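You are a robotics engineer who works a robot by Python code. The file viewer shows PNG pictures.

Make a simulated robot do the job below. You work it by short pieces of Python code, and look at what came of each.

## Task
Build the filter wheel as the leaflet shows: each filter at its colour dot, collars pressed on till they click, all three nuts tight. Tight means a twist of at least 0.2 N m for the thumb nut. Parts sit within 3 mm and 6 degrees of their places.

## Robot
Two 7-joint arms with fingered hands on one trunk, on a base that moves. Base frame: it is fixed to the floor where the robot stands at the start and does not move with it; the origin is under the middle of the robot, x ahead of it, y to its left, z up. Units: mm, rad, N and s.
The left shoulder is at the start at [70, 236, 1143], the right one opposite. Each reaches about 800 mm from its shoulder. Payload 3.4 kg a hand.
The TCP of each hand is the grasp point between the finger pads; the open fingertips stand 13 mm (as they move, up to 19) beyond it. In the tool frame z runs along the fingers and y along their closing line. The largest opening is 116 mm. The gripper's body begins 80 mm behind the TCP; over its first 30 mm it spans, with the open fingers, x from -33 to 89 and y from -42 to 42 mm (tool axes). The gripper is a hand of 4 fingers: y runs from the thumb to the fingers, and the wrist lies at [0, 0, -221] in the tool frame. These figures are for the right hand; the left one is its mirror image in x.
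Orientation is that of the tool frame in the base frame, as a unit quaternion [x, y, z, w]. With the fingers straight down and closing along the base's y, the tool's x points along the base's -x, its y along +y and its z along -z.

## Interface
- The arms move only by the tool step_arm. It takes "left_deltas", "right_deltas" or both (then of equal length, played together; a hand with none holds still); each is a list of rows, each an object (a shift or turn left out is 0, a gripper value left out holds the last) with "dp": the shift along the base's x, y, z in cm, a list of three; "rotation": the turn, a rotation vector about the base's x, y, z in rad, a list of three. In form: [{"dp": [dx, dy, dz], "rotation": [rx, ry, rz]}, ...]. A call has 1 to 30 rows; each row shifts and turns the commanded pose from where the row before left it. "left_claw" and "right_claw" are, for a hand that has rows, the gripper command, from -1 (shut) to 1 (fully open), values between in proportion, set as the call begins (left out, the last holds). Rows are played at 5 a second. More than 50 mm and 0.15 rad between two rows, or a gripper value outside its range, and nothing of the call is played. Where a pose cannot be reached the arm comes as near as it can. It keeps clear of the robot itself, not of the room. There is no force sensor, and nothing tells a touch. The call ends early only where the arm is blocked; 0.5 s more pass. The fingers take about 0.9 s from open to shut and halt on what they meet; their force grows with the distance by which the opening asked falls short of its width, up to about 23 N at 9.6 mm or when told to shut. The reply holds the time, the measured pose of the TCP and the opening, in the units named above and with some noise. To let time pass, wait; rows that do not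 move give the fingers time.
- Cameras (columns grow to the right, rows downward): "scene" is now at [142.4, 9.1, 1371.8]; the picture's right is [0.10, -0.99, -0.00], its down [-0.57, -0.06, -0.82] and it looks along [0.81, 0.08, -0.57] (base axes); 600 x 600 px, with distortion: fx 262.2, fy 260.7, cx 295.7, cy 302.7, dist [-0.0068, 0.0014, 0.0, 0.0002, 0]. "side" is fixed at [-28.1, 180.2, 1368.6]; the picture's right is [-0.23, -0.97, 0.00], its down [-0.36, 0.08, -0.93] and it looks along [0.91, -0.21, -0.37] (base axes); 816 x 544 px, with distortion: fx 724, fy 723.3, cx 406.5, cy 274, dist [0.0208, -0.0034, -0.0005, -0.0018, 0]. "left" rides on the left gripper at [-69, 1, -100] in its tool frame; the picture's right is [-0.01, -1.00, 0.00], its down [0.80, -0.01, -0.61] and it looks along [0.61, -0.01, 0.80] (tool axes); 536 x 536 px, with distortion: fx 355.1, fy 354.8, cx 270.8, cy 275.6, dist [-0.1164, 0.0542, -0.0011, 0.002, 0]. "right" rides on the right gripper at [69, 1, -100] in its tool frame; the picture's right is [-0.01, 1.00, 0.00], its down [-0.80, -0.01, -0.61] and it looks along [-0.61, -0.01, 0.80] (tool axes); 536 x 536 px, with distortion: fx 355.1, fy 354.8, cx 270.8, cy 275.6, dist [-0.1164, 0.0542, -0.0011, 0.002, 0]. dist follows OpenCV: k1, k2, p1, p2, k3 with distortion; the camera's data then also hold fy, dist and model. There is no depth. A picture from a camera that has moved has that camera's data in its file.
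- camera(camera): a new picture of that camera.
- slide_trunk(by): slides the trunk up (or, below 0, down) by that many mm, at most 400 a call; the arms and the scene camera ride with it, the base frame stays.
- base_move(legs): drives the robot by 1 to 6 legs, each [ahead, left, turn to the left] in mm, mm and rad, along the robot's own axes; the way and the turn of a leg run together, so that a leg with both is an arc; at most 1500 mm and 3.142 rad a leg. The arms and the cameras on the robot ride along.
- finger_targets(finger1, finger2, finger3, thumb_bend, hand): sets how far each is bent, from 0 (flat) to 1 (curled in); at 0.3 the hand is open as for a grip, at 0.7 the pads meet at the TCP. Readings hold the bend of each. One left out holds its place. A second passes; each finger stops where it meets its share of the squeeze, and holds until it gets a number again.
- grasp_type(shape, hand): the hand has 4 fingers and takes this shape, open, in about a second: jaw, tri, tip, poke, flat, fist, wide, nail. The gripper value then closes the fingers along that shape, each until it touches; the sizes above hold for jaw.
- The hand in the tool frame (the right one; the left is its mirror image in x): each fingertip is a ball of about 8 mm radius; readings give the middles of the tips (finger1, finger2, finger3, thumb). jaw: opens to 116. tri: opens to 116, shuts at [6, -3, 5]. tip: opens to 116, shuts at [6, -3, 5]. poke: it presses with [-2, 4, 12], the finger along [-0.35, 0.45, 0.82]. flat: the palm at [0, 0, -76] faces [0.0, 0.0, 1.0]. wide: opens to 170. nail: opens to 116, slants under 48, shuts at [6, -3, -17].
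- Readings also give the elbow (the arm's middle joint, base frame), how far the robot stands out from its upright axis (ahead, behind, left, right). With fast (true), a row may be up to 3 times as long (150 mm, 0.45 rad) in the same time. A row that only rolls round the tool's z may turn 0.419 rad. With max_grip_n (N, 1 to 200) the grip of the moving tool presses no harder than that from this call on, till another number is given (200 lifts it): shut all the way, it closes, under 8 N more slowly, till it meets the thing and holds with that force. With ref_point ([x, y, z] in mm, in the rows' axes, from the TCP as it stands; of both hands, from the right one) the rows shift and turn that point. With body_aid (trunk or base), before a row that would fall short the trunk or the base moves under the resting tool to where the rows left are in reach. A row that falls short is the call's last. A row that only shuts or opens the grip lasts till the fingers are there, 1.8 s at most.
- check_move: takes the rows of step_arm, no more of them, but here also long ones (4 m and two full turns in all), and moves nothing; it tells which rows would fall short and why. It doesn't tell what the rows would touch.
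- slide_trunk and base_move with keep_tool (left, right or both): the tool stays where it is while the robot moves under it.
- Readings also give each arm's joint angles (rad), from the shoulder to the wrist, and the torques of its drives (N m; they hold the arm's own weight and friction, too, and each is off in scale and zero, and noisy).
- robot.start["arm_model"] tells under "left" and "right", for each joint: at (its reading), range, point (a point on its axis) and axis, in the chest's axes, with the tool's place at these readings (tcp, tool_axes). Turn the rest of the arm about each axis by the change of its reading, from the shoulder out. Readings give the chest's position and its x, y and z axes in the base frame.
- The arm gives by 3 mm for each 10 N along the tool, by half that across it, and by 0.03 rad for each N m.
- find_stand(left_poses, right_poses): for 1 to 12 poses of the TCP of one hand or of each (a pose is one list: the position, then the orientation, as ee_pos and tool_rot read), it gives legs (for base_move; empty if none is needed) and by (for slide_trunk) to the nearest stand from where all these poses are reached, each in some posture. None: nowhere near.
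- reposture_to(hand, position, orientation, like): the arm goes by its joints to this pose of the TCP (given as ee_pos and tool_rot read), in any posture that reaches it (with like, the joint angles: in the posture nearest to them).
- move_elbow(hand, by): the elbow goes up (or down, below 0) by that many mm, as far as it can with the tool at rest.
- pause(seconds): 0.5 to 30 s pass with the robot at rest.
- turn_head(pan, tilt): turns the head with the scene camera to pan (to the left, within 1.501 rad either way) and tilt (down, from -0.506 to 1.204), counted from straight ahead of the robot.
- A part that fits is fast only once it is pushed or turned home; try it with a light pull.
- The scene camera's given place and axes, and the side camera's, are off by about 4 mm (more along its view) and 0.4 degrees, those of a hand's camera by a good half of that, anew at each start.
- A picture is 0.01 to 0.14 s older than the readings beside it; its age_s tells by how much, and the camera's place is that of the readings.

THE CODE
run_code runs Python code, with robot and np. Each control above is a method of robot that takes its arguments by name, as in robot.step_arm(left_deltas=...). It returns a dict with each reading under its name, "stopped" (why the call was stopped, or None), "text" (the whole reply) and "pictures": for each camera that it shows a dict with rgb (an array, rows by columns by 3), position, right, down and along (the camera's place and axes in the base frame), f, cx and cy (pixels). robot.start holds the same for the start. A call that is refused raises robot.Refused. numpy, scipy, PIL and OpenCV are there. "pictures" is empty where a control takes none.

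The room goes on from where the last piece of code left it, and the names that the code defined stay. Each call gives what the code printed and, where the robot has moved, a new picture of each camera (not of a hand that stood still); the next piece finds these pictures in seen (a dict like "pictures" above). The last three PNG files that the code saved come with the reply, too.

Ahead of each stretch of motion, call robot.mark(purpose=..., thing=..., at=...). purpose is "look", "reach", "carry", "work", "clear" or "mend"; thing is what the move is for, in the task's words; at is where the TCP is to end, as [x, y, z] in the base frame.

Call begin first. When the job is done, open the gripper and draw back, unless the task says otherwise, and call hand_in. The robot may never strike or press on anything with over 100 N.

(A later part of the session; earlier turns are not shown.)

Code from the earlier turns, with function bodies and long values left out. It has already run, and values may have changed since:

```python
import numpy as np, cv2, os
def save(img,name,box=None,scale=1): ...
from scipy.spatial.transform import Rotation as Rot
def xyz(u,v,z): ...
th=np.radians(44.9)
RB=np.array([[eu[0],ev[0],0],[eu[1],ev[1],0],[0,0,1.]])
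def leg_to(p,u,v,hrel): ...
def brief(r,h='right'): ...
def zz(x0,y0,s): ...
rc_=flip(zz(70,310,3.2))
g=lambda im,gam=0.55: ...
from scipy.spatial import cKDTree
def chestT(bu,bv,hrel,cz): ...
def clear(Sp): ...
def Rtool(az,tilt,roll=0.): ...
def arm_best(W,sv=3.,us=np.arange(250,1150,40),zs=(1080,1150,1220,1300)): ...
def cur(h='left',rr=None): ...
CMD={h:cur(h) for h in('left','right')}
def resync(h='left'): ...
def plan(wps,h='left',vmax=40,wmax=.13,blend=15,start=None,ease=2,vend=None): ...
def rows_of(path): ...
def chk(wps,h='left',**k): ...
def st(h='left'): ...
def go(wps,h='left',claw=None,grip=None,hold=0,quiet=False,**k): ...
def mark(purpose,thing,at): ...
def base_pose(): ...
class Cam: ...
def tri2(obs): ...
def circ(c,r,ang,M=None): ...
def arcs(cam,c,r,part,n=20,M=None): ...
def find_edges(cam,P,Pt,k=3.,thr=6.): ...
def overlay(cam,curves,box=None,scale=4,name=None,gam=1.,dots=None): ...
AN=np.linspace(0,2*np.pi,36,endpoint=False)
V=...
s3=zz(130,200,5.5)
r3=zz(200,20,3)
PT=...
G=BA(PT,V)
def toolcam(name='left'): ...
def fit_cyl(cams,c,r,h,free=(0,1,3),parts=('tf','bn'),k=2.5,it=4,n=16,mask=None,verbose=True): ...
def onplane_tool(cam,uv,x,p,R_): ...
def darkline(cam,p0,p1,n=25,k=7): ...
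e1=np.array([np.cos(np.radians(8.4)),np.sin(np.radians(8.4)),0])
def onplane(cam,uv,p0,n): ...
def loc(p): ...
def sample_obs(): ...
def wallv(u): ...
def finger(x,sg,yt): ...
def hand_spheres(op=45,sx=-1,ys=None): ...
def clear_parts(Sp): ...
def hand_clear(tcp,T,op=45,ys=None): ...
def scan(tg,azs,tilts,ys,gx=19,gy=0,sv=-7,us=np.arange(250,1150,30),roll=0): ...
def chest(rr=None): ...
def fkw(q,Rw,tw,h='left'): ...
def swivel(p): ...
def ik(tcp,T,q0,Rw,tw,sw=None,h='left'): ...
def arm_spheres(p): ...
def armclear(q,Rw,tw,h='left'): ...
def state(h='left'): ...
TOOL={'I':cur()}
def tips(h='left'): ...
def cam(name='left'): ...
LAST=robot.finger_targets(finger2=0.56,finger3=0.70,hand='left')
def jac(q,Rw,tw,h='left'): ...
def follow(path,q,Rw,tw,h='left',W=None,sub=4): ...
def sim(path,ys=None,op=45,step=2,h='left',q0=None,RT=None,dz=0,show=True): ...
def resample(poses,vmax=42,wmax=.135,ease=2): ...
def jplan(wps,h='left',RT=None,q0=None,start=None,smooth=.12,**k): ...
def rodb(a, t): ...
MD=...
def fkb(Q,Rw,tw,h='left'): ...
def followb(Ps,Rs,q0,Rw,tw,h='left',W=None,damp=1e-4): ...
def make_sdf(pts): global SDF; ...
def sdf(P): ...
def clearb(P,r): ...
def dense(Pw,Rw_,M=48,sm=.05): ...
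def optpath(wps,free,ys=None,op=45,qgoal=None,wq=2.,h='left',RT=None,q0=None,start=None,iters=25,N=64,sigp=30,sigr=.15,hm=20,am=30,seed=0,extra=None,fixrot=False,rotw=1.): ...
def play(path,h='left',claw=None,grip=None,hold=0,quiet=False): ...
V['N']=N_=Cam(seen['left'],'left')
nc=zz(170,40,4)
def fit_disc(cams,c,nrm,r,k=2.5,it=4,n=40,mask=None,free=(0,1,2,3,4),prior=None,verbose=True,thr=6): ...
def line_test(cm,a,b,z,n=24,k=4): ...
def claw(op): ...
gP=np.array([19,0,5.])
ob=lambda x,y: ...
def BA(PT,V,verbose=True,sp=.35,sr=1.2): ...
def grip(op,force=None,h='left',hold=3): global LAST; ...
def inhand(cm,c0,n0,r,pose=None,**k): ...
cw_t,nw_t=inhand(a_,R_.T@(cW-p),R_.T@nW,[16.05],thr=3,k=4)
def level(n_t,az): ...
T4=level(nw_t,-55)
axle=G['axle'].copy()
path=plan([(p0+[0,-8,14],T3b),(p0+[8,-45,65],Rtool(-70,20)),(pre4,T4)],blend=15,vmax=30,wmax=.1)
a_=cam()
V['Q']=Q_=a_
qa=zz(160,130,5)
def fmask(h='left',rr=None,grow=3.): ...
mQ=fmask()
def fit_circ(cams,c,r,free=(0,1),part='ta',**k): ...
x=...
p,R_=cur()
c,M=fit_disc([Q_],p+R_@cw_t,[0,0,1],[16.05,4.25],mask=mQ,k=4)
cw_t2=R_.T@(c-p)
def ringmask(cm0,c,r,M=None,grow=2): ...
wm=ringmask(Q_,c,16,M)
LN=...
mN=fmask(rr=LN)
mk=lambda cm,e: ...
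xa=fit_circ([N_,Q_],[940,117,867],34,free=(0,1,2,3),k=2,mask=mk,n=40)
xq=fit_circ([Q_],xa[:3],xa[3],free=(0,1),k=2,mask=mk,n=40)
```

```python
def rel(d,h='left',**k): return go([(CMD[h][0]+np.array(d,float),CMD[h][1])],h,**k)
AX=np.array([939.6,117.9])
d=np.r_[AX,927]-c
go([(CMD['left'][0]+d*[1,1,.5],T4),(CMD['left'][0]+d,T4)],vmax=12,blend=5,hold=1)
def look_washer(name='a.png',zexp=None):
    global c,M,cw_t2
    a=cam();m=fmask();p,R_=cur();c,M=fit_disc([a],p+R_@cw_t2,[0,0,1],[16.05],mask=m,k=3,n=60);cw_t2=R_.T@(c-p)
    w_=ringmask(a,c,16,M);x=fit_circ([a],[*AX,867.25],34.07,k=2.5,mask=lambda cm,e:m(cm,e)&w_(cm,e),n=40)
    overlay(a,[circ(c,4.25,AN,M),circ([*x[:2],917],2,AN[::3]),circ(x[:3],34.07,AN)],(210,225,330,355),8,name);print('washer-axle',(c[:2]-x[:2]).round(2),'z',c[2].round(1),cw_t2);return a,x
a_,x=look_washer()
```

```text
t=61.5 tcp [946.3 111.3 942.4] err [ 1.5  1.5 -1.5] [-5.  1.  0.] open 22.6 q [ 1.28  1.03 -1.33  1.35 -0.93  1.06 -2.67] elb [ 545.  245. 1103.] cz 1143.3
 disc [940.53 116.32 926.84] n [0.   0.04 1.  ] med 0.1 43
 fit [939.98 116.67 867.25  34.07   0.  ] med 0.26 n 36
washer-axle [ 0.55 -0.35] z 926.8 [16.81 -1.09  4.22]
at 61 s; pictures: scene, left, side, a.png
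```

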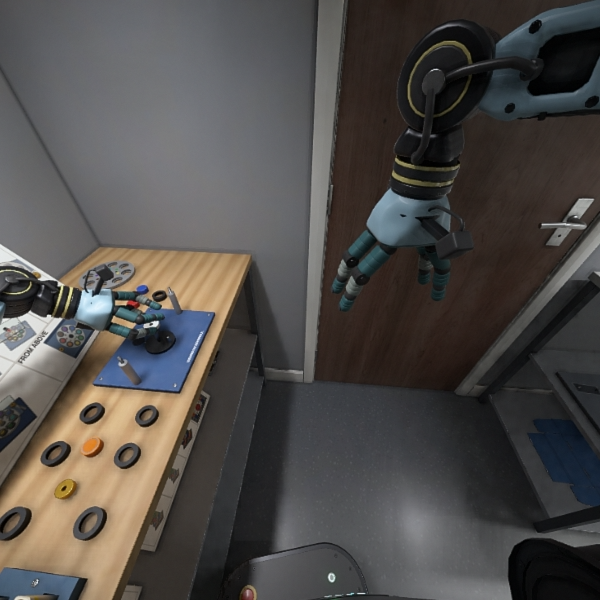

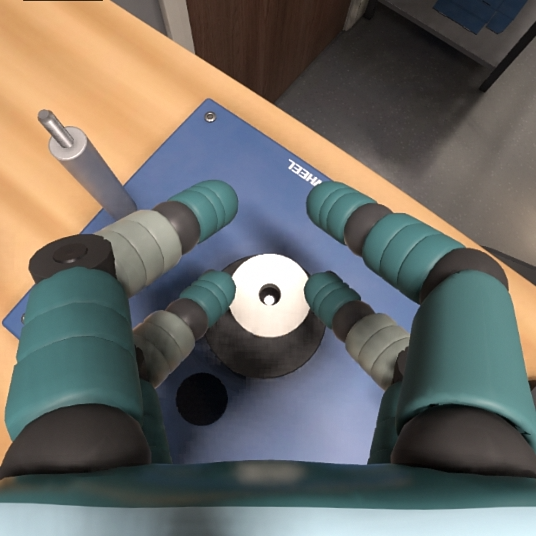

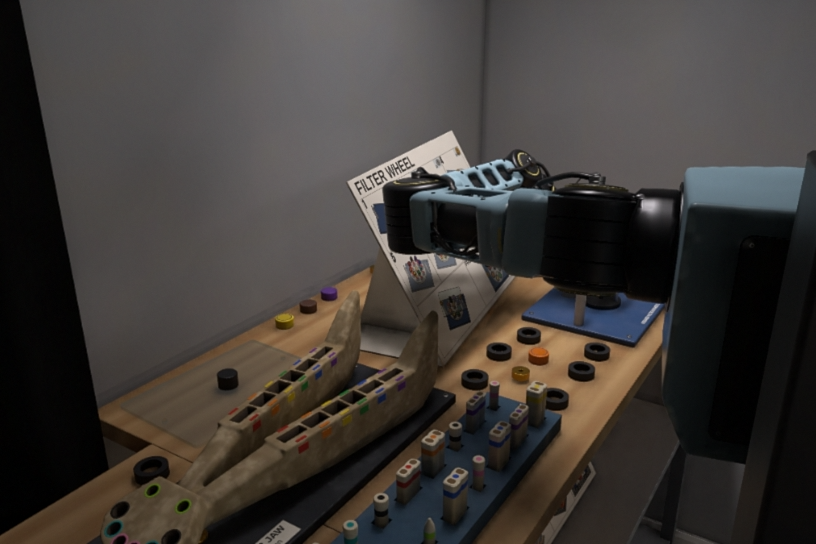

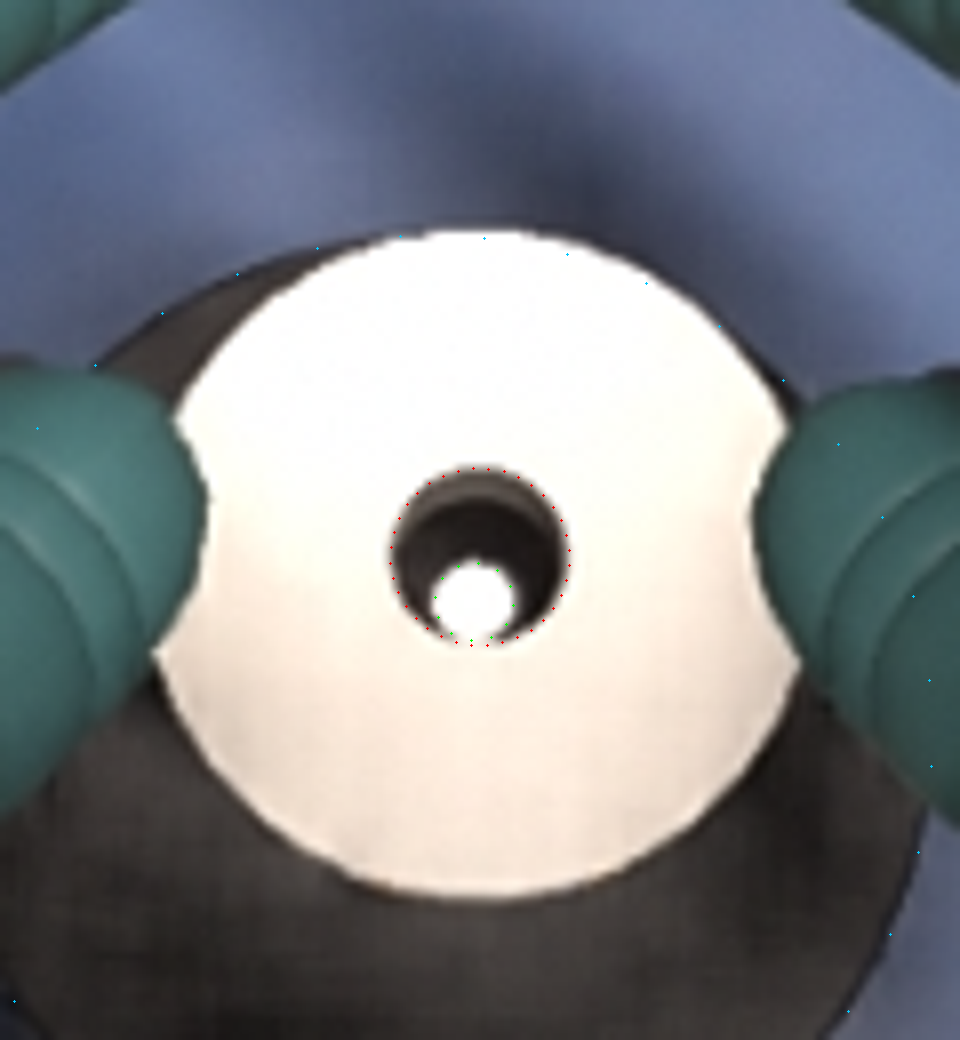

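```python
for k_ in TOOL:
    p,R_=TOOL[k_];print(k_,(R_.T@(V[k_].p0-p)).round(1),(R_.T@V[k_].R0)[:,[0,2]].T.ravel().round(4))
p0=CMD['left'][0]
go([(p0+[-.5,.3,-3],T4),(p0+[-.5,.3,-28],T4)],vmax=4.5,blend=1,hold=1)
a_,x=look_washer()
```

```text
I [-69.3  -1.  -98.7] [-0.01 -1.   -0.    0.61 -0.01  0.8 ]
J [-68.9   0.7 -97.6] [-0.01 -1.   -0.    0.61 -0.01  0.8 ]
K [ -69.8    0.2 -100.3] [-0.01 -1.    0.    0.61 -0.    0.79]
M [-71.1   0.5 -99.8] [-0.01 -1.    0.    0.61 -0.    0.8 ]
N [ -68.7   -0.5 -100.7] [-0.01 -1.   -0.    0.61 -0.01  0.8 ]
O [-70.4   2.4 -98.6] [-0.01 -1.   -0.    0.61 -0.01  0.8 ]
Q [ -69.4    1.6 -101.3] [-0.01 -1.    0.    0.61 -0.01  0.8 ]
t=63.9 tcp [945.6 109.4 915.4] err [ 1.3 -0.7 -0.5] [-5.  1.  0.] open 22.8 q [ 1.22  1.02 -1.33  1.33 -0.92  1.03 -2.72] elb [ 547.  240. 1093.] cz 1143.3
 disc [937.98 118.22 910.79] n [-0.52 -0.03  0.85] med 0.17 24
 fit [940.02 118.37 867.25  34.07   0.  ] med 0.27 n 48
washer-axle [-2.04 -0.15] z 910.8 [11.   -0.99 -5.95]
at 64 s; pictures: scene, left, side, a.png
```

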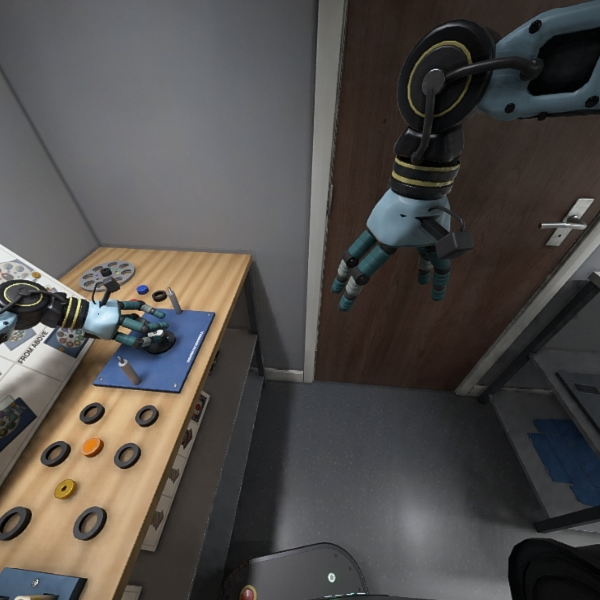

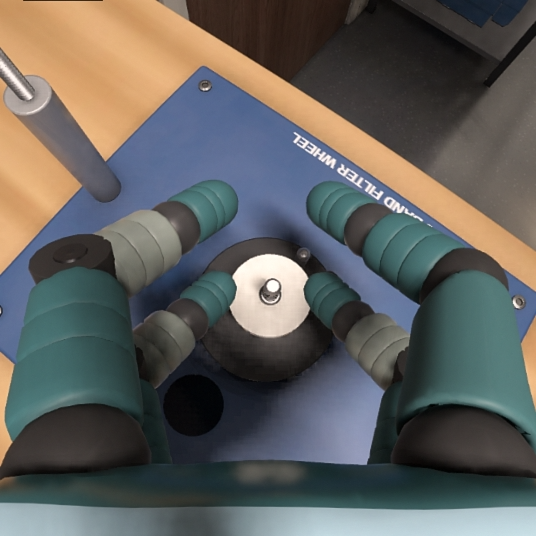

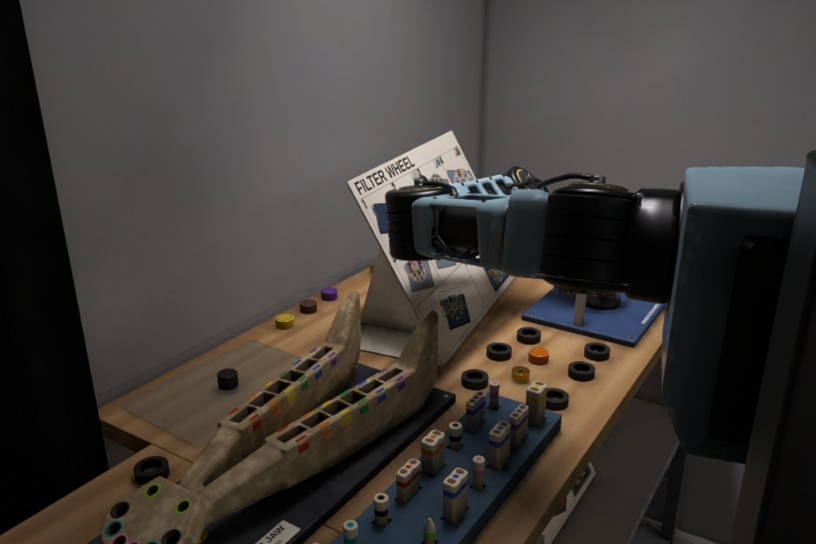

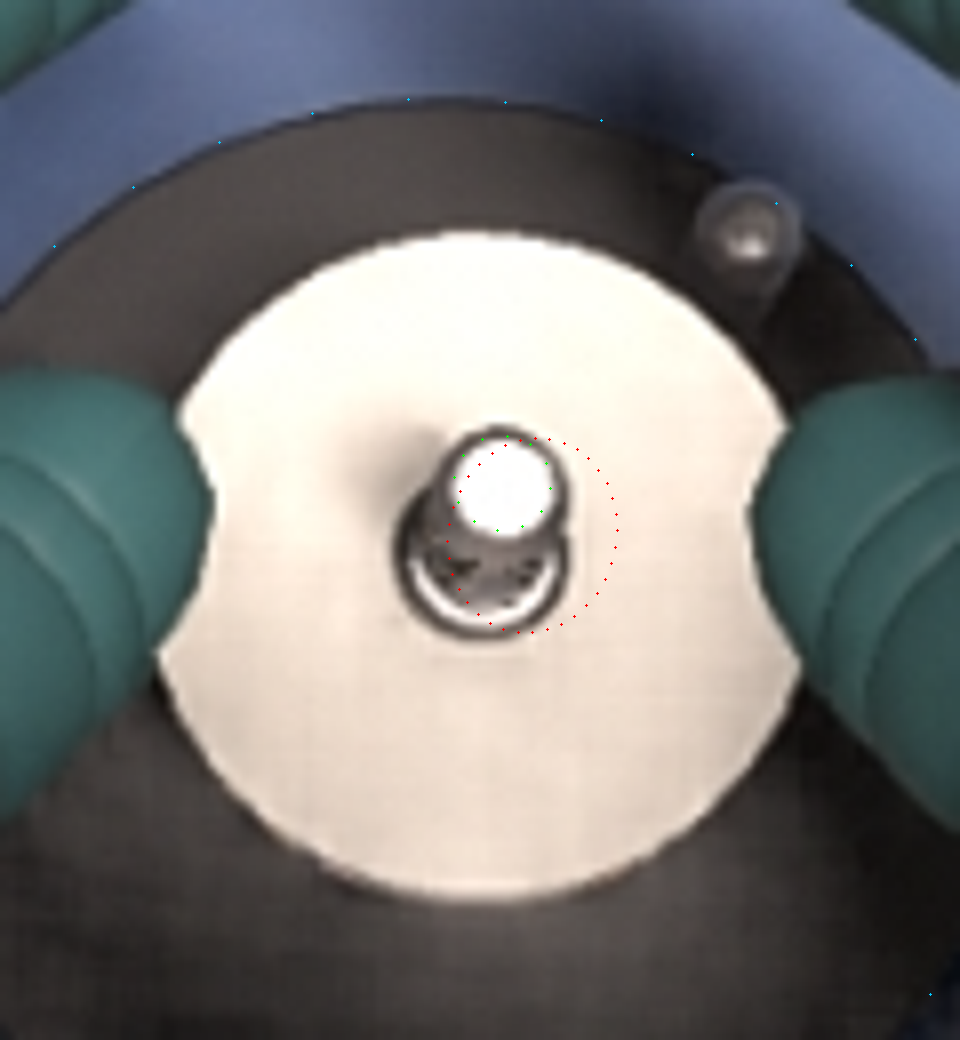

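```python
p0=CMD['left'][0]
go([(p0+[0,0,-19],T4)],vmax=7,quiet=True)
mark('clear','washer',p0+[-15,22,60])
grip(42,hold=1)
go([(p0+[-2,3,10],T4),(p0+[-15,22,60],T4)],vmax=30)
```

```text
t=66.6 tcp [945.8 109.  895.8] err [ 1.4 -1.1 -1.1] [-5. -2. -0.] open 40.0 q [ 1.18  1.   -1.33  1.3  -0.92  1.01 -2.76] elb [ 551.  240. 1084.] cz 1143.1
[[-18.7, 28.8, 5.1], [18.4, 21.1, 2.5], [18.5, -21.0, 2.4], [-18.9, -29.3, 5.3]] [0.56, 0.62, 0.61, 0.55]
t=68.2 tcp [930.9 132.2 976.5] err [1.5 0.1 0.6] [-7.  4. -2.] open 41.7 q [ 1.31  1.09 -1.29  1.36 -0.92  1.14 -2.66] elb [ 531.  253. 1116.] cz 1147.0
at 68 s; pictures: scene, left, side
```

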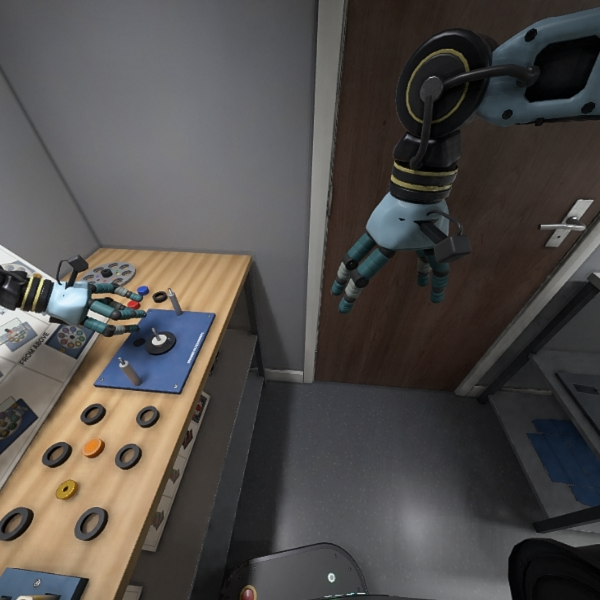

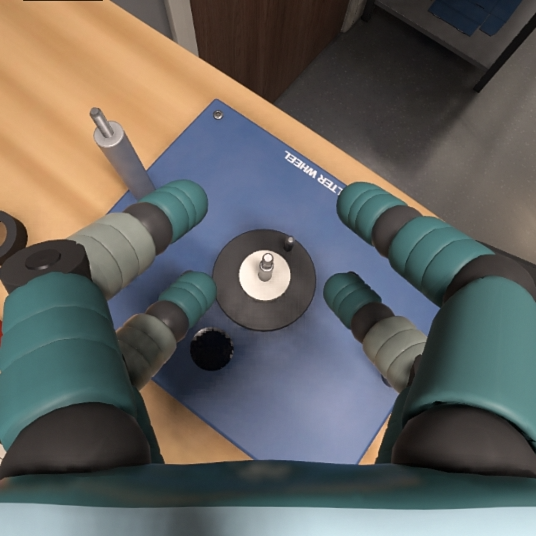

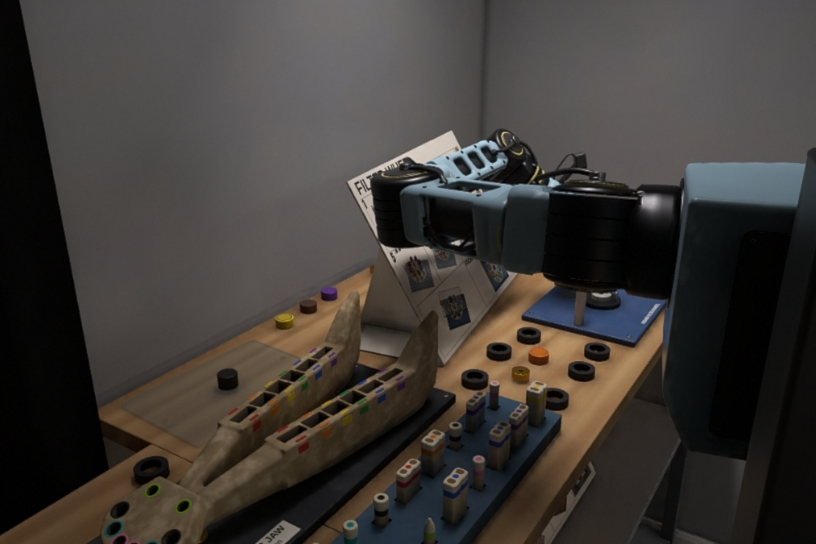

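```python
V['R']=R5=Cam(seen['left'],'left');mR=fmask()
xd=fit_circ([R5],[940,118,867.25],34.07,k=2.5,mask=mR,n=40)
xw=fit_circ([R5],[940,118,874],16.05,free=(0,1,2),k=2.5,n=40)
save(R5.rgb,'a.png',(200,215,330,345),8)
save(V['M'].rgb,'b.png',(225,90,335,180),11)
save(Cam(seen['side'],'side').rgb,'c.png',(565,270,645,330),12)
```

```text
fit [940.9  117.25 867.25  34.07   0.  ] med 0.27 n 71
 fit [940.93 117.46 877.46  16.05   0.  ] med 0.06 n 80
at 68 s; pictures: a.png, b.png, c.png
```

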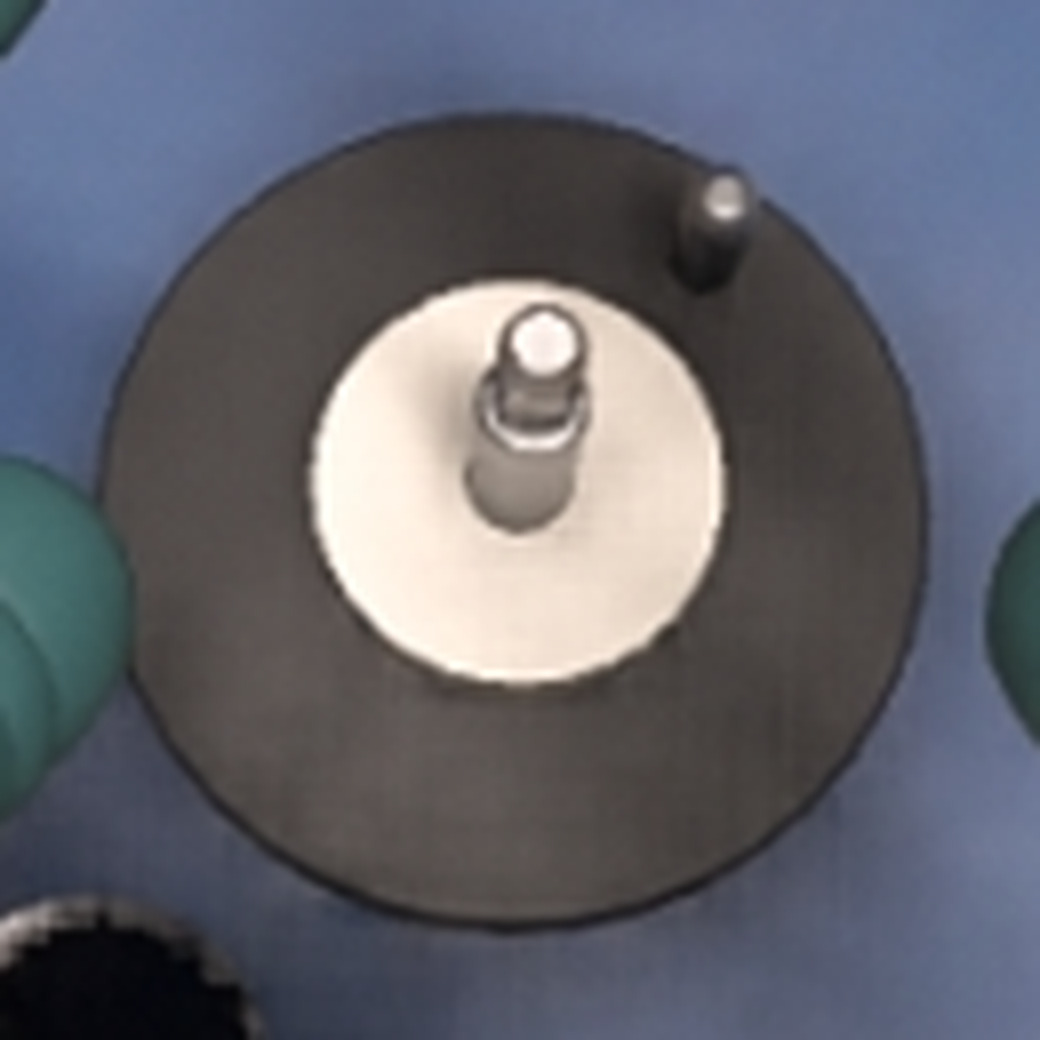

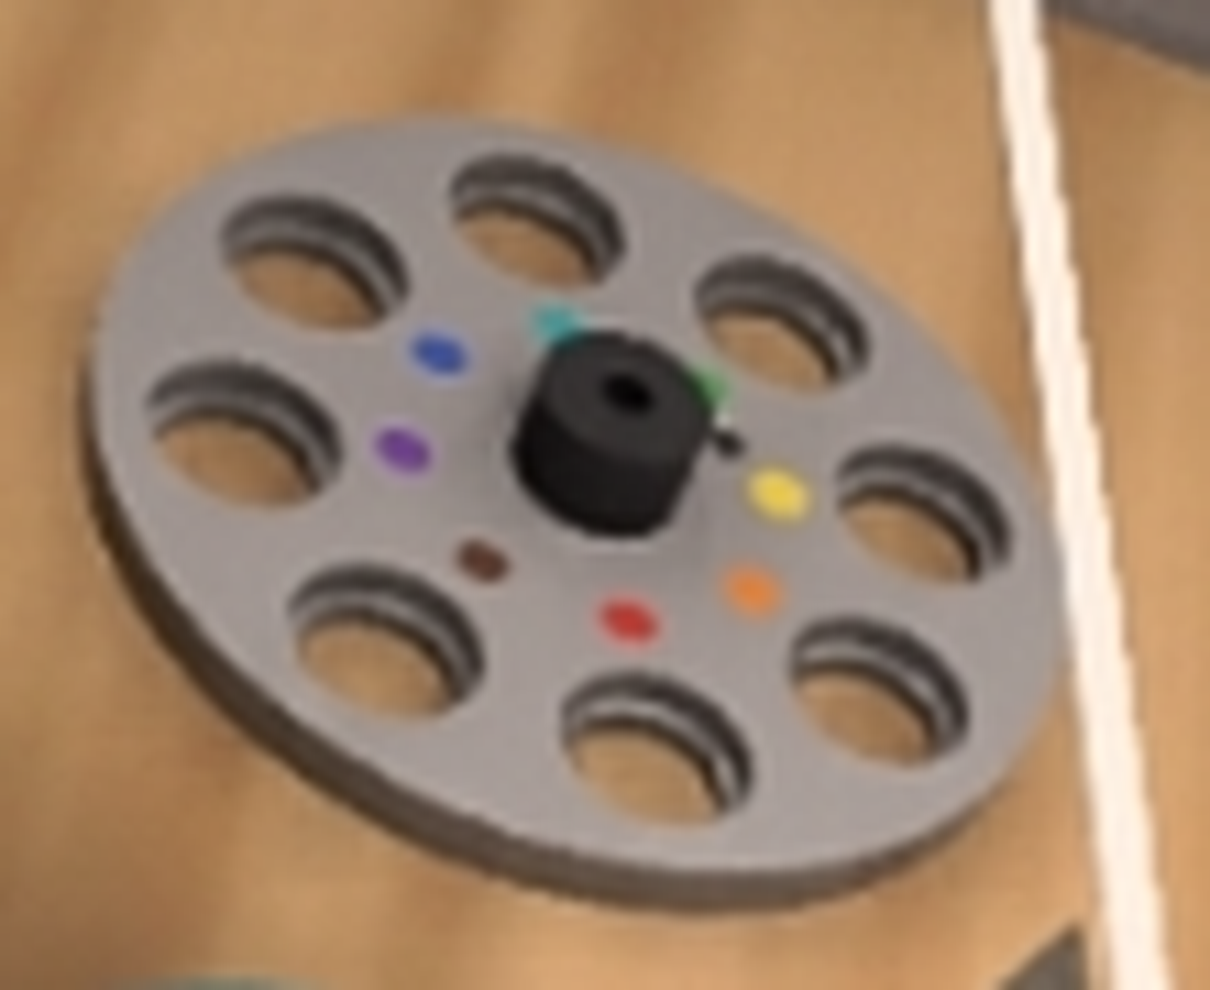

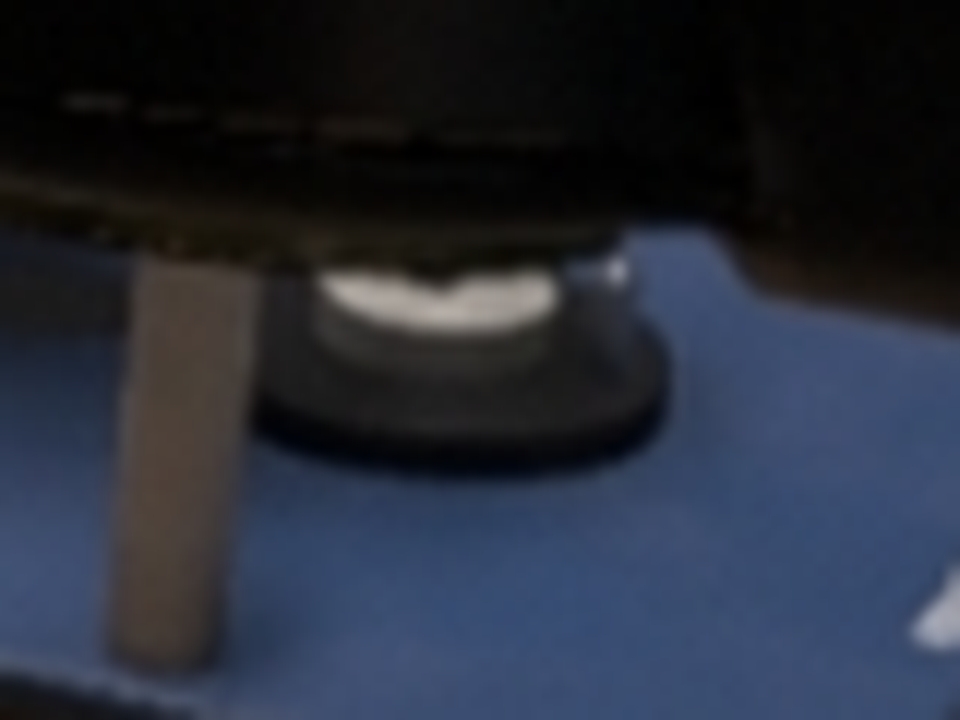

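```python
mb=zz(225,90,11);gc=zz(270,0,7);s5=zz(60,220,5);rr_=zz(200,215,8)
W_={'dblue':{'M':mb(440,354),'G':gc(843,125),'S3':s3(478,326)},'dpurple':{'M':mb(403,450),'G':gc(821,177),'S3':s3(450,343),'S5':s5(240,362)},'dbrown':{'M':mb(483,562),'G':gc(871,231),'S3':s3(449,360),'S5':s5(245,381)},
'dred':{'M':mb(629,622),'G':gc(965,255),'S3':s3(473,371),'S5':s5(277,385)},'dyellow':{'M':mb(778,494),'S3':s3(533,352),'S5':s5(338,349),'R3':r3(623,1147)},'keyhole':{'M':mb(726,442),'G':gc(1028,159),'S3':s3(531,342),'S5':s5(333,341)},'hub':{'M':mb(627,392),'G':gc(965,115),'S3':s3(489,326),'S5':s5(281,333)},'dorange':{'M':mb(751,590),'S3':s3(509,367),'S5':s5(316,370)}}
W_['dblue'].pop('S3')
PT.update(W_)
PT['axle']['R']=rr_(545,341);PT['pin']={'R':rr_(725,195),'Q':qa(662,561),'D':rc_(1023,338),'R3':r3(667,732),'S3':s3(658,738)}
PT['postR']['R']=(96,111.5);PT['scrFR']['R']=(218,114.5);PT['postR']['Q']=(70,96.5);PT['scrFR']['Q']=(213.5,105.5)
G.update(BA(PT,V,verbose=True))
```

```text
left [ 0.33 -0.08  0.02  0.25 -1.18 -2.36] +- [0.3 0.4 0.5 1.1 1.  1. ]
right [-1.02 -0.13  0.22  0.03  1.87  3.57] +- [1.  0.9 0.7 1.6 1.8 1.4]
scene [2.19 1.58 3.19 9.43 8.19 5.84] +- [1.2 1.4 0.9 2.  1.7 1.7]
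side [ 0.91 -1.82 -1.76 -2.38 -2.03  2.58] +- [1.4 1.7 1.3 1.4 1.1 1.4]
E [-0.  -0.1 -0.1  0.5  0.6  0.7] rms 0.31 | F [ 0.1  0.1  0.  -0.1 -1.  -0.4] rms 0.3 | G [-0.1 -0.1 -0.   1.2 -0.2  0.1] rms 0.23 | I [-0.2 -0.3 -0.1  0.6 -0.4  0.4] rms 0.2 | J [ 0.1  0.2  0.2 -0.6 -0.  -0.5] rms 0.11 | M [ 0.   0.1  0.1 -0.6  0.1 -0.5] rms 0.14 | N [ 0.   0.   0.4 -1.   0.4  0.1] rms 0.19 | O [ 0.2  0.1 -0.2 -0.3  0.6 -0.4] rms 0.08 | Q [ 0.  -0.6  0.2  0.8 -0.3  0.2] rms 0.22 | R [ 0.2  0.5 -0.4 -0.5  0.6  0.1] rms 0.32 | 
teal [1037.3  536.9  864.8] ; green [919.9 535.8 864.6] ; brass2 [874.  539.8 864.8] ; washer [789.9 537.2 856.8] ; purple [733.5 545.9 862.4] ; brown [669.9 542.2 863.3] ; yellow [602.8 537.5 862.7] ; brass3 [562.  396.  862.7] ; foot [588.  433.5 852.5] ; leaf tl [ 594.9  391.9 1113.8] ; orange [707.7 134.3 862.2] ; brass [644.6 135.6 863. ] ; red [1073.5  262.3  861.9] ; blue [1136.9  267.6  862.3] ; postL [835.6 119.4 946.7] ; postR [1045.8  115.4  947.7] {'R3': [0.2, -1.3]}; axle [940.4 117.2 916.1] ; scrFL [833.6  36.7 861.5] ; scrBL [836.5 200.9 861.3] ; scrFR [1044.1   33.2  861.2] ; scrBR [1047.   197.7  860.8] ; toothY [525.3  65.5 919.4] ; toothP [526.1 121.8 905.5] ; gusR [932.  469.9 844. ] ; footR [1008.1  494.5  848.9] ; leaf br [1030.5  303.7  853.5] ; collarR [1116.   206.2  858.8] ; wash2 [898.2 277.4 865.4] ; pnut [882.2 305.6 892.5] ; pcorn [880.2 287.4 863.4] ; pscr [880.  320.5 918.3] ; ppur [926.4 321.6 908.5] ; pred [900.7 313.1 898.3] ; pora [901.5 306.4 883.9] ; ppin [920.6 307.3 883.3] ; dblue [1216.8  445.5  858.8] ; dpurple [1191.9  448.2  859.4] ; dbrown [1173.5  433.2  859.6] ; dred [1170.9  409.5  859.8] ; dyellow [1208.8  388.9  860.3] ; keyhole [1218.3  398.   858.7] ; hub [1202.5  418.3  874.7] ; dorange [1186.3  391.2  859.7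] ; pin [939.7  91.3 884.1] ;
at 68 s; pictures: none, as the robot has not moved
```

```python
LB=np.array([615.8,243.4,854.5]);LT=G['leaf tl'];e2=LT-LB;e2-=e1*(e2@e1);Lh=np.linalg.norm(e2);e2/=Lh;Lw=419.
OBS0=sample_obs();OBS=cKDTree(OBS0);make_sdf(OBS0)
def finger(x,sg,yt):
    kn=np.array([np.interp(yt,[8,20,32,45,66],[39,48,55.5,59.5,63]),np.interp(yt,[8,32,45,66],[-31,-37,-40,-43])])
    dj=np.array([yt+np.interp(yt,[8,32,66],[10,6.8,0]),np.interp(yt,[8,32,66],[-10,-11.5,-13])]);b=np.array([30,-76.]);tp=np.array([yt,5.])
    L=[(b,14),((b+kn)/2,12.5),(kn,12.5),((kn+dj)/2,10.5),(dj,9),(tp,8)]
    return [[x,sg*p[0],p[1],r] for p,r in L]
def scan(tg,azs,tilts,ys,gx=19,gy=0,sv=-7,us=np.arange(250,1150,30),roll=0,top=5,zs=(1100,1145,1215)):
    out=[]
    for az in azs:
        for tilt in tilts:
            T=Rtool(az,tilt,roll);tcp=np.array(tg)-T@np.array([gx,gy,5.])
            hc=hand_clear(tcp,T,ys=ys)
            if min(hc.values())>-3:
                ab=arm_best(tcp-221*T[:,2],sv=sv,us=us,zs=zs)
                if ab[0]>-5: out.append((min(min(hc.values()),ab[0]*.7),az,tilt,{k:round(v) for k,v in hc.items() if k!='rw'},[np.array(a).tolist() for a in ab]))
    for o in sorted(out,key=lambda o:-o[0])[:top]: print('  ',round(o[0]),*o[1:])
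YL=[8,42,12,45];YR=[45,12,42,8]
for n in ('brass2','green'):
    tg=[*G[n][:2],860];print(n,'left');scan(tg,(8,12,16,20,24),(55,60,65,70,75,80),YL,gy=15,us=np.arange(370,640,30),top=3)
for n in ('brass2','green','teal'):
    tg=[*G[n][:2],860]
    for umax in (1110,1000,900):
        print(n,'right',umax);scan(tg,(110,125,140,150,155,160,165),(25,30,40,45,50,55,60,65),YR,gy=-15,us=[umax],top=2)
```

```text
brass2 left
green left
brass2 right 1110
   4 160 50 {'obs': 7, 'wall': 5, 'table': 17} [5, 1110, 1100, 493, [1214.0, 236.0, 1024.0]]
   3 160 55 {'obs': 3, 'wall': 6, 'table': 15} [14, 1110, 1100, 489, [1224.0, 229.0, 1016.0]]
brass2 right 1000
   3 160 55 {'obs': 3, 'wall': 6, 'table': 15} [6, 1000, 1100, 484, [1174.0, 201.0, 1056.0]]
   2 165 65 {'obs': 2, 'wall': 2, 'table': 11} [32, 1000, 1100, 502, [1172.0, 199.0, 1041.0]]
brass2 right 900
   2 165 65 {'obs': 2, 'wall': 2, 'table': 11} [12, 900, 1100, 523, [1092.0, 188.0, 1072.0]]
   2 165 60 {'obs': 5, 'wall': 2, 'table': 13} [6, 900, 1100, 519, [1092.0, 189.0, 1081.0]]
green right 1110
   0 165 50 {'obs': 0, 'wall': 4, 'table': 17} [46, 1110, 1100, 495, [1238.0, 224.0, 1024.0]]
   0 165 40 {'obs': 0, 'wall': 3, 'table': 20} [21, 1110, 1100, 502, [1218.0, 238.0, 1037.0]]
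green right 1000
   0 165 50 {'obs': 0, 'wall': 4, 'table': 17} [39, 1000, 1100, 498, [1180.0, 198.0, 1063.0]]
   0 165 40 {'obs': 0, 'wall': 3, 'table': 20} [14, 1000, 1100, 499, [1166.0, 210.0, 1075.0]]
green right 900
   0 165 50 {'obs': 0, 'wall': 4, 'table': 17} [23, 900, 1100, 522, [1099.0, 179.0, 1062.0]]
   0 165 40 {'obs': 0, 'wall': 3, 'table': 20} [0, 900, 1100, 517, [1092.0, 188.0, 1074.0]]
teal right 1110
   17 140 50 {'obs': 17, 'wall': 19, 'table': 17} [111, 1110, 1100, 438, [1317.0, 170.0, 1064.0]]
   16 140 45 {'obs': 17, 'wall': 16, 'table': 19} [101, 1110, 1145, 453, [1304.0, 181.0, 1094.0]]
teal right 1000
   17 140 50 {'obs': 17, 'wall': 19, 'table': 17} [103, 1000, 1100, 462, [1231.0, 141.0, 1108.0]]
   16 140 45 {'obs': 17, 'wall': 16, 'table': 19} [93, 1000, 1145, 473, [1221.0, 156.0, 1135.0]]
teal right 900
   17 140 50 {'obs': 17, 'wall': 19, 'table': 17} [94, 900, 1100, 503, [1140.0, 128.0, 1099.0]]
   16 140 45 {'obs': 17, 'wall': 16, 'table': 19} [84, 900, 1145, 512, [1131.0, 141.0, 1127.0]]
at 68 s; pictures: none, as the robot has not moved
```

```python
YR=[12,12,42,8]
for n,ys,gy in (('brass2',[12,11,37,8],-13),('green',YR,-15)):
    tg=[*G[n][:2],860]
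    for umax in (1080,1000,940):
        print(n,'right',umax);scan(tg,(145,150,155,160,165),(35,40,45,50,55,60,65),ys,gy=gy,us=[umax],top=3)
print('teal sym');scan([*G['teal'][:2],860],(90,100,110,120,130,140),(20,25,30,35,40,45,50),[27]*4,us=[1000],top=5)
```

```text
brass2 right 1080
   5 160 55 {'obs': 5, 'wall': 5, 'table': 15} [14, 1080, 1100, 487, [1211.0, 220.0, 1016.0]]
   4 160 50 {'obs': 8, 'wall': 4, 'table': 17} [5, 1080, 1100, 490, [1202.0, 227.0, 1023.0]]
   2 165 65 {'obs': 4, 'wall': 2, 'table': 11} [43, 1080, 1100, 500, [1217.0, 224.0, 1041.0]]
brass2 right 1000
   5 160 55 {'obs': 5, 'wall': 5, 'table': 15} [7, 1000, 1100, 486, [1173.0, 202.0, 1056.0]]
   2 165 65 {'obs': 4, 'wall': 2, 'table': 11} [32, 1000, 1100, 503, [1171.0, 200.0, 1041.0]]
   2 160 60 {'obs': 2, 'wall': 5, 'table': 13} [16, 1000, 1100, 486, [1178.0, 196.0, 1049.0]]
brass2 right 940
   2 165 65 {'obs': 4, 'wall': 2, 'table': 11} [22, 940, 1100, 514, [1126.0, 186.0, 1041.0]]
   2 160 60 {'obs': 2, 'wall': 5, 'table': 13} [7, 940, 1100, 495, [1136.0, 179.0, 1049.0]]
   1 165 60 {'obs': 7, 'wall': 1, 'table': 13} [15, 940, 1100, 511, [1125.0, 189.0, 1048.0]]
green right 1080
   3 165 65 {'obs': 3, 'wall': 6, 'table': 11} [76, 1080, 1100, 495, [1243.0, 206.0, 1041.0]]
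   2 165 60 {'obs': 2, 'wall': 5, 'table': 13} [66, 1080, 1100, 493, [1240.0, 211.0, 1049.0]]
   1 165 55 {'obs': 1, 'wall': 5, 'table': 15} [55, 1080, 1100, 492, [1235.0, 216.0, 1056.0]]
green right 1000
   3 165 65 {'obs': 3, 'wall': 6, 'table': 11} [68, 1000, 1100, 505, [1188.0, 185.0, 1041.0]]
   2 165 60 {'obs': 2, 'wall': 5, 'table': 13} [59, 1000, 1100, 502, [1187.0, 188.0, 1049.0]]
   1 165 55 {'obs': 1, 'wall': 5, 'table': 15} [50, 1000, 1100, 500, [1184.0, 192.0, 1056.0]]
green right 940
   3 165 65 {'obs': 3, 'wall': 6, 'table': 11} [57, 940, 1100, 521, [1136.0, 184.0, 1072.0]]
   2 165 60 {'obs': 2, 'wall': 5, 'table': 13} [49, 940, 1100, 517, [1138.0, 177.0, 1048.0]]
   1 165 55 {'obs': 1, 'wall': 5, 'table': 15} [40, 940, 1100, 513, [1137.0, 180.0, 1056.0]]
teal sym
   8 110 50 {'obs': 14, 'wall': 8, 'table': 19} [57, 1000, 1145, 422, [1232.0, 141.0, 1138.0]]
   5 110 45 {'obs': 16, 'wall': 5, 'table': 20} [52, 1000, 1100, 421, [1229.0, 144.0, 1121.0]]
   5 100 50 {'obs': 5, 'wall': 11, 'table': 19} [38, 1000, 1100, 399, [1231.0, 142.0, 1117.0]]
   5 120 50 {'obs': 14, 'wall': 5, 'table': 19} [76, 1000, 1145, 440, [1233.0, 139.0, 1135.0]]
   4 130 50 {'obs': 16, 'wall': 4, 'table': 19} [94, 1000, 1145, 461, [1229.0, 144.0, 1131.0]]
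at 68 s; pictures: none, as the robot has not moved
```

```python
from scipy.optimize import differential_evolution
def corridor_opt(c,rad,side,ztop=863.,zlo=857.5,gap=2.5,azr=None,tr=(30,75),seed=0):
    D=2*(rad+8+gap)
    def build(x):
        az,t,roll,yn,yu1,yu2,zc=x;yw=D-yn
        ys=[yu1,yw,yn,yu2] if side=='L' else [yu2,yn,yw,yu1];gy=(yw-yn)/2*(1 if side=='L' else -1)
        T=Rtool(az,t,roll);tcp=np.array([c[0],c[1],zc])-T@np.array([19,gy,5.]);return T,tcp,ys,gy
    def f(x,show=False):
        T,tcp,ys,gy=build(x);H=hand_spheres(45,-1,ys);H[:,:3]=H[:,:3]@T.T+tcp;H=np.vstack([H,[*(tcp-221*T[:,2]),46]])
        d1=OBS.query(H[:,:3])[0]-H[:,3];d2=wallv(H[:,0])-H[:,1]-H[:,3];dz=abs(T[2,1])*(rad+5)
        pen=max(0,x[6]+dz-(ztop-2))+max(0,zlo+.7+abs(T[2,1])*D/2-x[6])
        if show: print(' az,t,roll',x[:3].round(1),'ys',np.round(ys,1),'gy',round(gy,1),'zc',x[6].round(1),'obs',d1.min().round(1),H[d1.argmin()].round(),'wall',d2.min().round(1),H[d2.argmin()].round(),'pen',round(pen,1))
        return -min(d1.min(),d2.min())+5*pen
    b=[azr or ((5,60) if side=='L' else (120,178)),tr,(-12,12),(10.5,D/2),(8,40),(8,45),(857,862)]
    s=differential_evolution(f,b,maxiter=40,popsize=10,seed=seed,polish=False);f(s.x,True);return build(s.x)
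for n,rad in (('green',15),('brass2',12.3)):
    for tr in ((35,50),(50,65)):
        print(n,tr);T,tcp,ys,gy=corridor_opt(G[n],rad,'R',tr=tr,ztop=863.5 if n=='green' else 865);print('  arm',arm_best(tcp-221*T[:,2],us=[1000],zs=(1100,1145)),arm_best(tcp-221*T[:,2],us=[1080],zs=(1100,1145)))
```

```text
green (35, 50)
 az,t,roll [158.6  35.4   6.9] ys [29.8 12.7 38.3  9. ] gy -12.8 zc 860.0 obs 5.8 [915. 479. 894.  12.] wall 6.3 [925. 568. 909.  12.] pen 0.0
  arm (-2, 1000, 1100, 484, array([1164.,  215., 1039.])) (2, 1080, 1100, 487, array([1205.,  240., 1039.]))
green (50, 65)
 az,t,roll [166.2  64.5  -2.3] ys [11.1 10.6 40.4 19.6] gy -14.9 zc 860.8 obs 4.9 [932. 486. 870.  10.] wall 5.0 [968. 568. 881.  12.] pen 0
  arm (70, 1000, 1100, 499, array([1194.,  189., 1042.])) (78, 1080, 1100, 488, array([1249.,  212., 1042.]))
brass2 (35, 50)
 az,t,roll [156.8  49.9   6.1] ys [35.1 10.6 35.   8.6] gy -12.2 zc 860.0 obs 7.8 [1017.  468. 1021.   46.] wall 7.7 [924. 566. 884.  12.] pen 0
  arm (-5, 1000, 1100, 472, array([1176.,  211., 1064.])) (0, 1080, 1100, 475, array([1210.,  232., 1021.]))
brass2 (50, 65)
 az,t,roll [157.5  52.7   7.9] ys [37.6 10.8 34.8  8.6] gy -12.0 zc 860.9 obs 8.0 [932. 483. 932.  24.] wall 7.7 [894. 567. 910.  12.] pen 0
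  arm (1, 1000, 1100, 473, array([1179.,  208., 1060.])) (7, 1080, 1100, 475, array([1215.,  228., 1018.]))
at 68 s; pictures: none, as the robot has not moved
```

```python
def standT(bu,bv,hd,cz): return chestT(bu,bv,np.radians(hd),cz)
HUB=np.array([1202.3,418.5,869.5]);AXL=np.array([940.4,117.3,0])
def best_q(tcp,T,RT,sws=(45,70,95),seeds=([1.5,.8,-1.6,1.6,-1.6,1.3,-1.],[1.0,.8,-1.0,1.9,-2,1.3,0.5],[1.4,1.1,-1.4,1.2,-1,1.,-2.3])):
    best=(-9,)
    lim=MD['left']['lim']
    for sw in sws:
        for s in seeds:
            q,e=ik(tcp,T,np.array(s),*RT,sw)
            if e<1:
                jm=np.minimum(q-lim[:,0],lim[:,1]-q).min();c,p=armclear(q,*RT)
                sc_=min(jm,c/150,.45)
                if sc_>best[0]: best=(round(sc_,2),round(swivel(p)),c,q.round(2))
                break
    return best
for bu,bv,hd,cz in [(620,-253,-76,1145),(680,-253,-76,1145),(680,-253,-76,1250),(740,-253,-76,1300),(700,-300,-60,1145),(800,-300,-50,1145),(900,-300,-40,1145)]:
    RT=standT(bu,bv,hd,cz);print((bu,bv,hd,cz),'shoulder',fkw(np.zeros(7),*RT)[2][1].round())
    for az,t in ((40,45),(60,45),(75,45),(90,40),(50,25)):
        Ta=Rtool(az,t);Tb=Rtool(az-41,t)
        a=best_q(HUB-Ta@gP,Ta,RT)
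        if a[0]>0: print('  ',az,t,a,best_q(AXL+[0,0,915]-Tb@gP,Tb,RT))
```

```text
(620, -253, -76, 1145) shoulder [ 631.   -7. 1145.]
   40 45 (0.39, 95, 59, array([ 1.33,  0.61, -1.39,  0.45, -2.02,  0.68, -1.11])) (-9,)
(680, -253, -76, 1145) shoulder [ 691.   -7. 1145.]
   40 45 (0.39, 70, 58, array([ 1.59,  0.96, -1.98,  1.05, -1.98,  0.61, -0.67])) (-9,)
   60 45 (0.45, 70, 97, array([ 1.56,  0.82, -1.96,  0.94, -2.14,  0.87, -0.26])) (-9,)
   75 45 (0.45, 70, 124, array([ 1.51,  0.64, -1.93,  0.7 , -2.12,  1.04, -0.13])) (-9,)
(680, -253, -76, 1250) shoulder [ 691.   -7. 1250.]
   40 45 (0.39, 95, 59, array([ 1.01,  0.79, -1.23,  0.74, -2.3 ,  0.56, -0.85])) (-9,)
   60 45 (0.45, 70, 106, array([ 1.25,  0.63, -1.82,  0.58, -2.2 ,  0.68, -0.26])) (-9,)
(740, -253, -76, 1300) shoulder [ 751.   -7. 1300.]
   40 45 (0.39, 70, 59, array([ 1.07,  0.96, -1.69,  0.95, -2.42,  0.39, -0.36])) (np.float64(0.06), 45, 97, array([ 0.85,  1.84, -2.04,  2.45, -0.74, -0.52, -2.85]))
   60 45 (np.float64(0.38), 70, 106, array([ 1.13,  0.83, -1.77,  0.88, -2.48,  0.68,  0.01])) (-9,)
   75 45 (0.45, 70, 137, array([ 1.15,  0.66, -1.79,  0.67, -2.37,  0.84,  0.11])) (-9,)
(700, -300, -60, 1145) shoulder [ 642.  -61. 1145.]
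(800, -300, -50, 1145) shoulder [ 702.  -74. 1145.]
   40 45 (0.39, 95, 59, array([ 1.35,  0.43, -1.46,  0.64, -1.95,  0.66, -1.23])) (-9,)
   60 45 (0.45, 70, 106, array([ 1.49,  0.27, -1.93,  0.54, -1.91,  0.72, -0.63])) (-9,)
(900, -300, -40, 1145) shoulder [ 764.  -95. 1145.]
   40 45 (0.39, 95, 59, array([ 1.33,  0.53, -1.46,  0.94, -2.  ,  0.68, -1.19])) (-9,)
   60 45 (0.45, 70, 106, array([ 1.56,  0.4 , -1.96,  0.93, -2.06,  0.73, -0.47])) (-9,)
   75 45 (0.45, 70, 120, array([ 1.53,  0.26, -1.95,  0.78, -2.11,  0.91, -0.26])) (-9,)
at 68 s; pictures: none, as the robot has not moved
```

```python
RN=np.array([[-.0093,.794,.6079],[-1,-.0074,-.0057],[0,-.608,.794]]);_u,_s,_vt=np.linalg.svd(RN);RN=_u@_vt
def toolpose(cm): R_=cm.R0@RN.T;return cm.p0-R_@np.array([-69.5,.6,-99.7]),R_
def drive(u,v=-256,hd=-76.4,keep=None):
    global LAST
    c=LAST['chest position'];ax=LAST['chest axes'][0];p=LAST['robot x, y, heading']
    L=leg_to(p,u,v,np.radians(hd))
    if abs(L[2])<.004: L=leg_to(p,u,v,p[2]-th)
    LAST=robot.base_move(legs=[L],**({'keep_tool':keep} if keep else {}));brief(LAST,'left')
    if 'cut short' in LAST: print('CUT SHORT')
    resync();resync('right')
Ta=Rtool(72,42);preW=HUB+[-8,-30,55]-Ta@gP
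mark('reach','wheel',HUB-Ta@gP)
path=plan([((915,170,1010),Rtool(-20,35)),((895,215,1020),Rtool(55,40))],blend=30);sim(path,op=42,step=4)
q1_=sim(path,show=False);RT=standT(718,-257,-76.4,1145)
p2=plan([(preW,Ta)],start=(path[-1][0]+[290,-4,0],path[-1][1]));sim(p2,op=42,q0=q1_,RT=RT)
```

```text
0 [929. 132. 976.] e 0.0 [ 1.31  1.09 -1.29  1.36 -0.92  1.14 -2.66] sw 96 arm 67 {'obs': 35, 'wall': 267, 'table': 115}
4 [921. 154. 996.] e 0.2 [ 1.45  1.23 -1.37  1.63 -1.25  1.03 -2.08] sw 95 arm 84 {'obs': 54, 'wall': 301, 'table': 140}
8 [ 912.  177. 1012.] e 0.2 [ 1.56  1.27 -1.42  1.84 -1.67  1.1  -1.36] sw 95 arm 103 {'obs': 71, 'wall': 339, 'table': 160}
12 [ 905.  193. 1015.] e 0.2 [ 1.59  1.24 -1.45  1.96 -2.01  1.26 -0.7 ] sw 94 arm 102 {'obs': 82, 'wall': 333, 'table': 162}
16 [ 897.  210. 1019.] e 0.1 [ 1.6   1.1  -1.48  1.93 -2.19  1.56 -0.2 ] sw 93 arm 92 {'obs': 100, 'wall': 334, 'table': 165}
18 [ 895.  215. 1020.] e 0.0 [ 1.61  1.04 -1.48  1.89 -2.22  1.65 -0.07] sw 93 arm 92 {'obs': 106, 'wall': 333, 'table': 166}
0 [1185.  211. 1020.] e 0.0 [ 1.61  1.04 -1.48  1.89 -2.22  1.65 -0.07] sw 93 arm 116 {'obs': 134, 'wall': 333, 'table': 166}
2 [1187.  247. 1005.] e 0.1 [ 1.58  1.07 -1.5   1.81 -2.25  1.6  -0.09] sw 92 arm 111 {'obs': 135, 'wall': 298, 'table': 151}
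4 [1191.  305.  980.] e 0.1 [ 1.54  1.08 -1.53  1.65 -2.29  1.5  -0.11] sw 91 arm 106 {'obs': 118, 'wall': 242, 'table': 126}
6 [1195.  363.  956.] e 0.1 [ 1.5   1.05 -1.55  1.44 -2.32  1.4  -0.14] sw 90 arm 106 {'obs': 99, 'wall': 186, 'table': 102}
8 [1198.  399.  941.] e 0.0 [ 1.47  1.01 -1.56  1.28 -2.32  1.33 -0.16] sw 89 arm 109 {'obs': 102, 'wall': 151, 'table': 86}
at 68 s; pictures: none, as the robot has not moved
```

```python
play(path,claw=claw(40))
drive(718,-260)
p2=plan([(preW,Ta)]);sim(p2,op=42,step=4)
if not LAST['stopped']: play(p2)
```

```text
t=72.3 tcp [ 894.5  215.7 1017.9] err [-0.5  0.7 -2.1] [ 1. -2. -1.] open 40.2 q [ 1.6   1.05 -1.48  1.9  -2.22  1.66 -0.07] elb [ 549.  249. 1156.] cz 1145.7
stopped None | clock 75.2 | base uv [ 718.31 -257.97] hd -76.3 | chest z 1146.2 out [604.0, 263.0, 526.0, 447.0]
left tcp [1183.05  208.82 1019.6 ] x [-0.43 -0.63 -0.64] z [ 0.37  0.53 -0.77] open 40.2 q [1.602, 1.049, -1.475, 1.895, -2.224, 1.656, -0.068] elbow [ 833.  240. 1154.]
0 [1183.  209. 1020.] e 0.0 [ 1.6   1.05 -1.48  1.9  -2.22  1.66 -0.07] sw 93 arm 119 {'obs': 131, 'wall': 335, 'table': 166}
4 [1190.  304.  980.] e 0.1 [ 1.54  1.08 -1.52  1.65 -2.3   1.5  -0.12] sw 92 arm 109 {'obs': 118, 'wall': 243, 'table': 126}
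8 [1198.  399.  941.] e 0.0 [ 1.47  1.   -1.55  1.26 -2.33  1.32 -0.17] sw 89 arm 113 {'obs': 102, 'wall': 151, 'table': 86}
t=77.3 tcp [1196.7  399.2  939.6] err [-0.9  0.5 -1.3] [2. 2. 3.] open 40.2 q [ 1.45  1.01 -1.52  1.27 -2.35  1.33 -0.17] elb [ 845.  236. 1130.] cz 1146.7
at 77 s; pictures: scene, right, left, side
```

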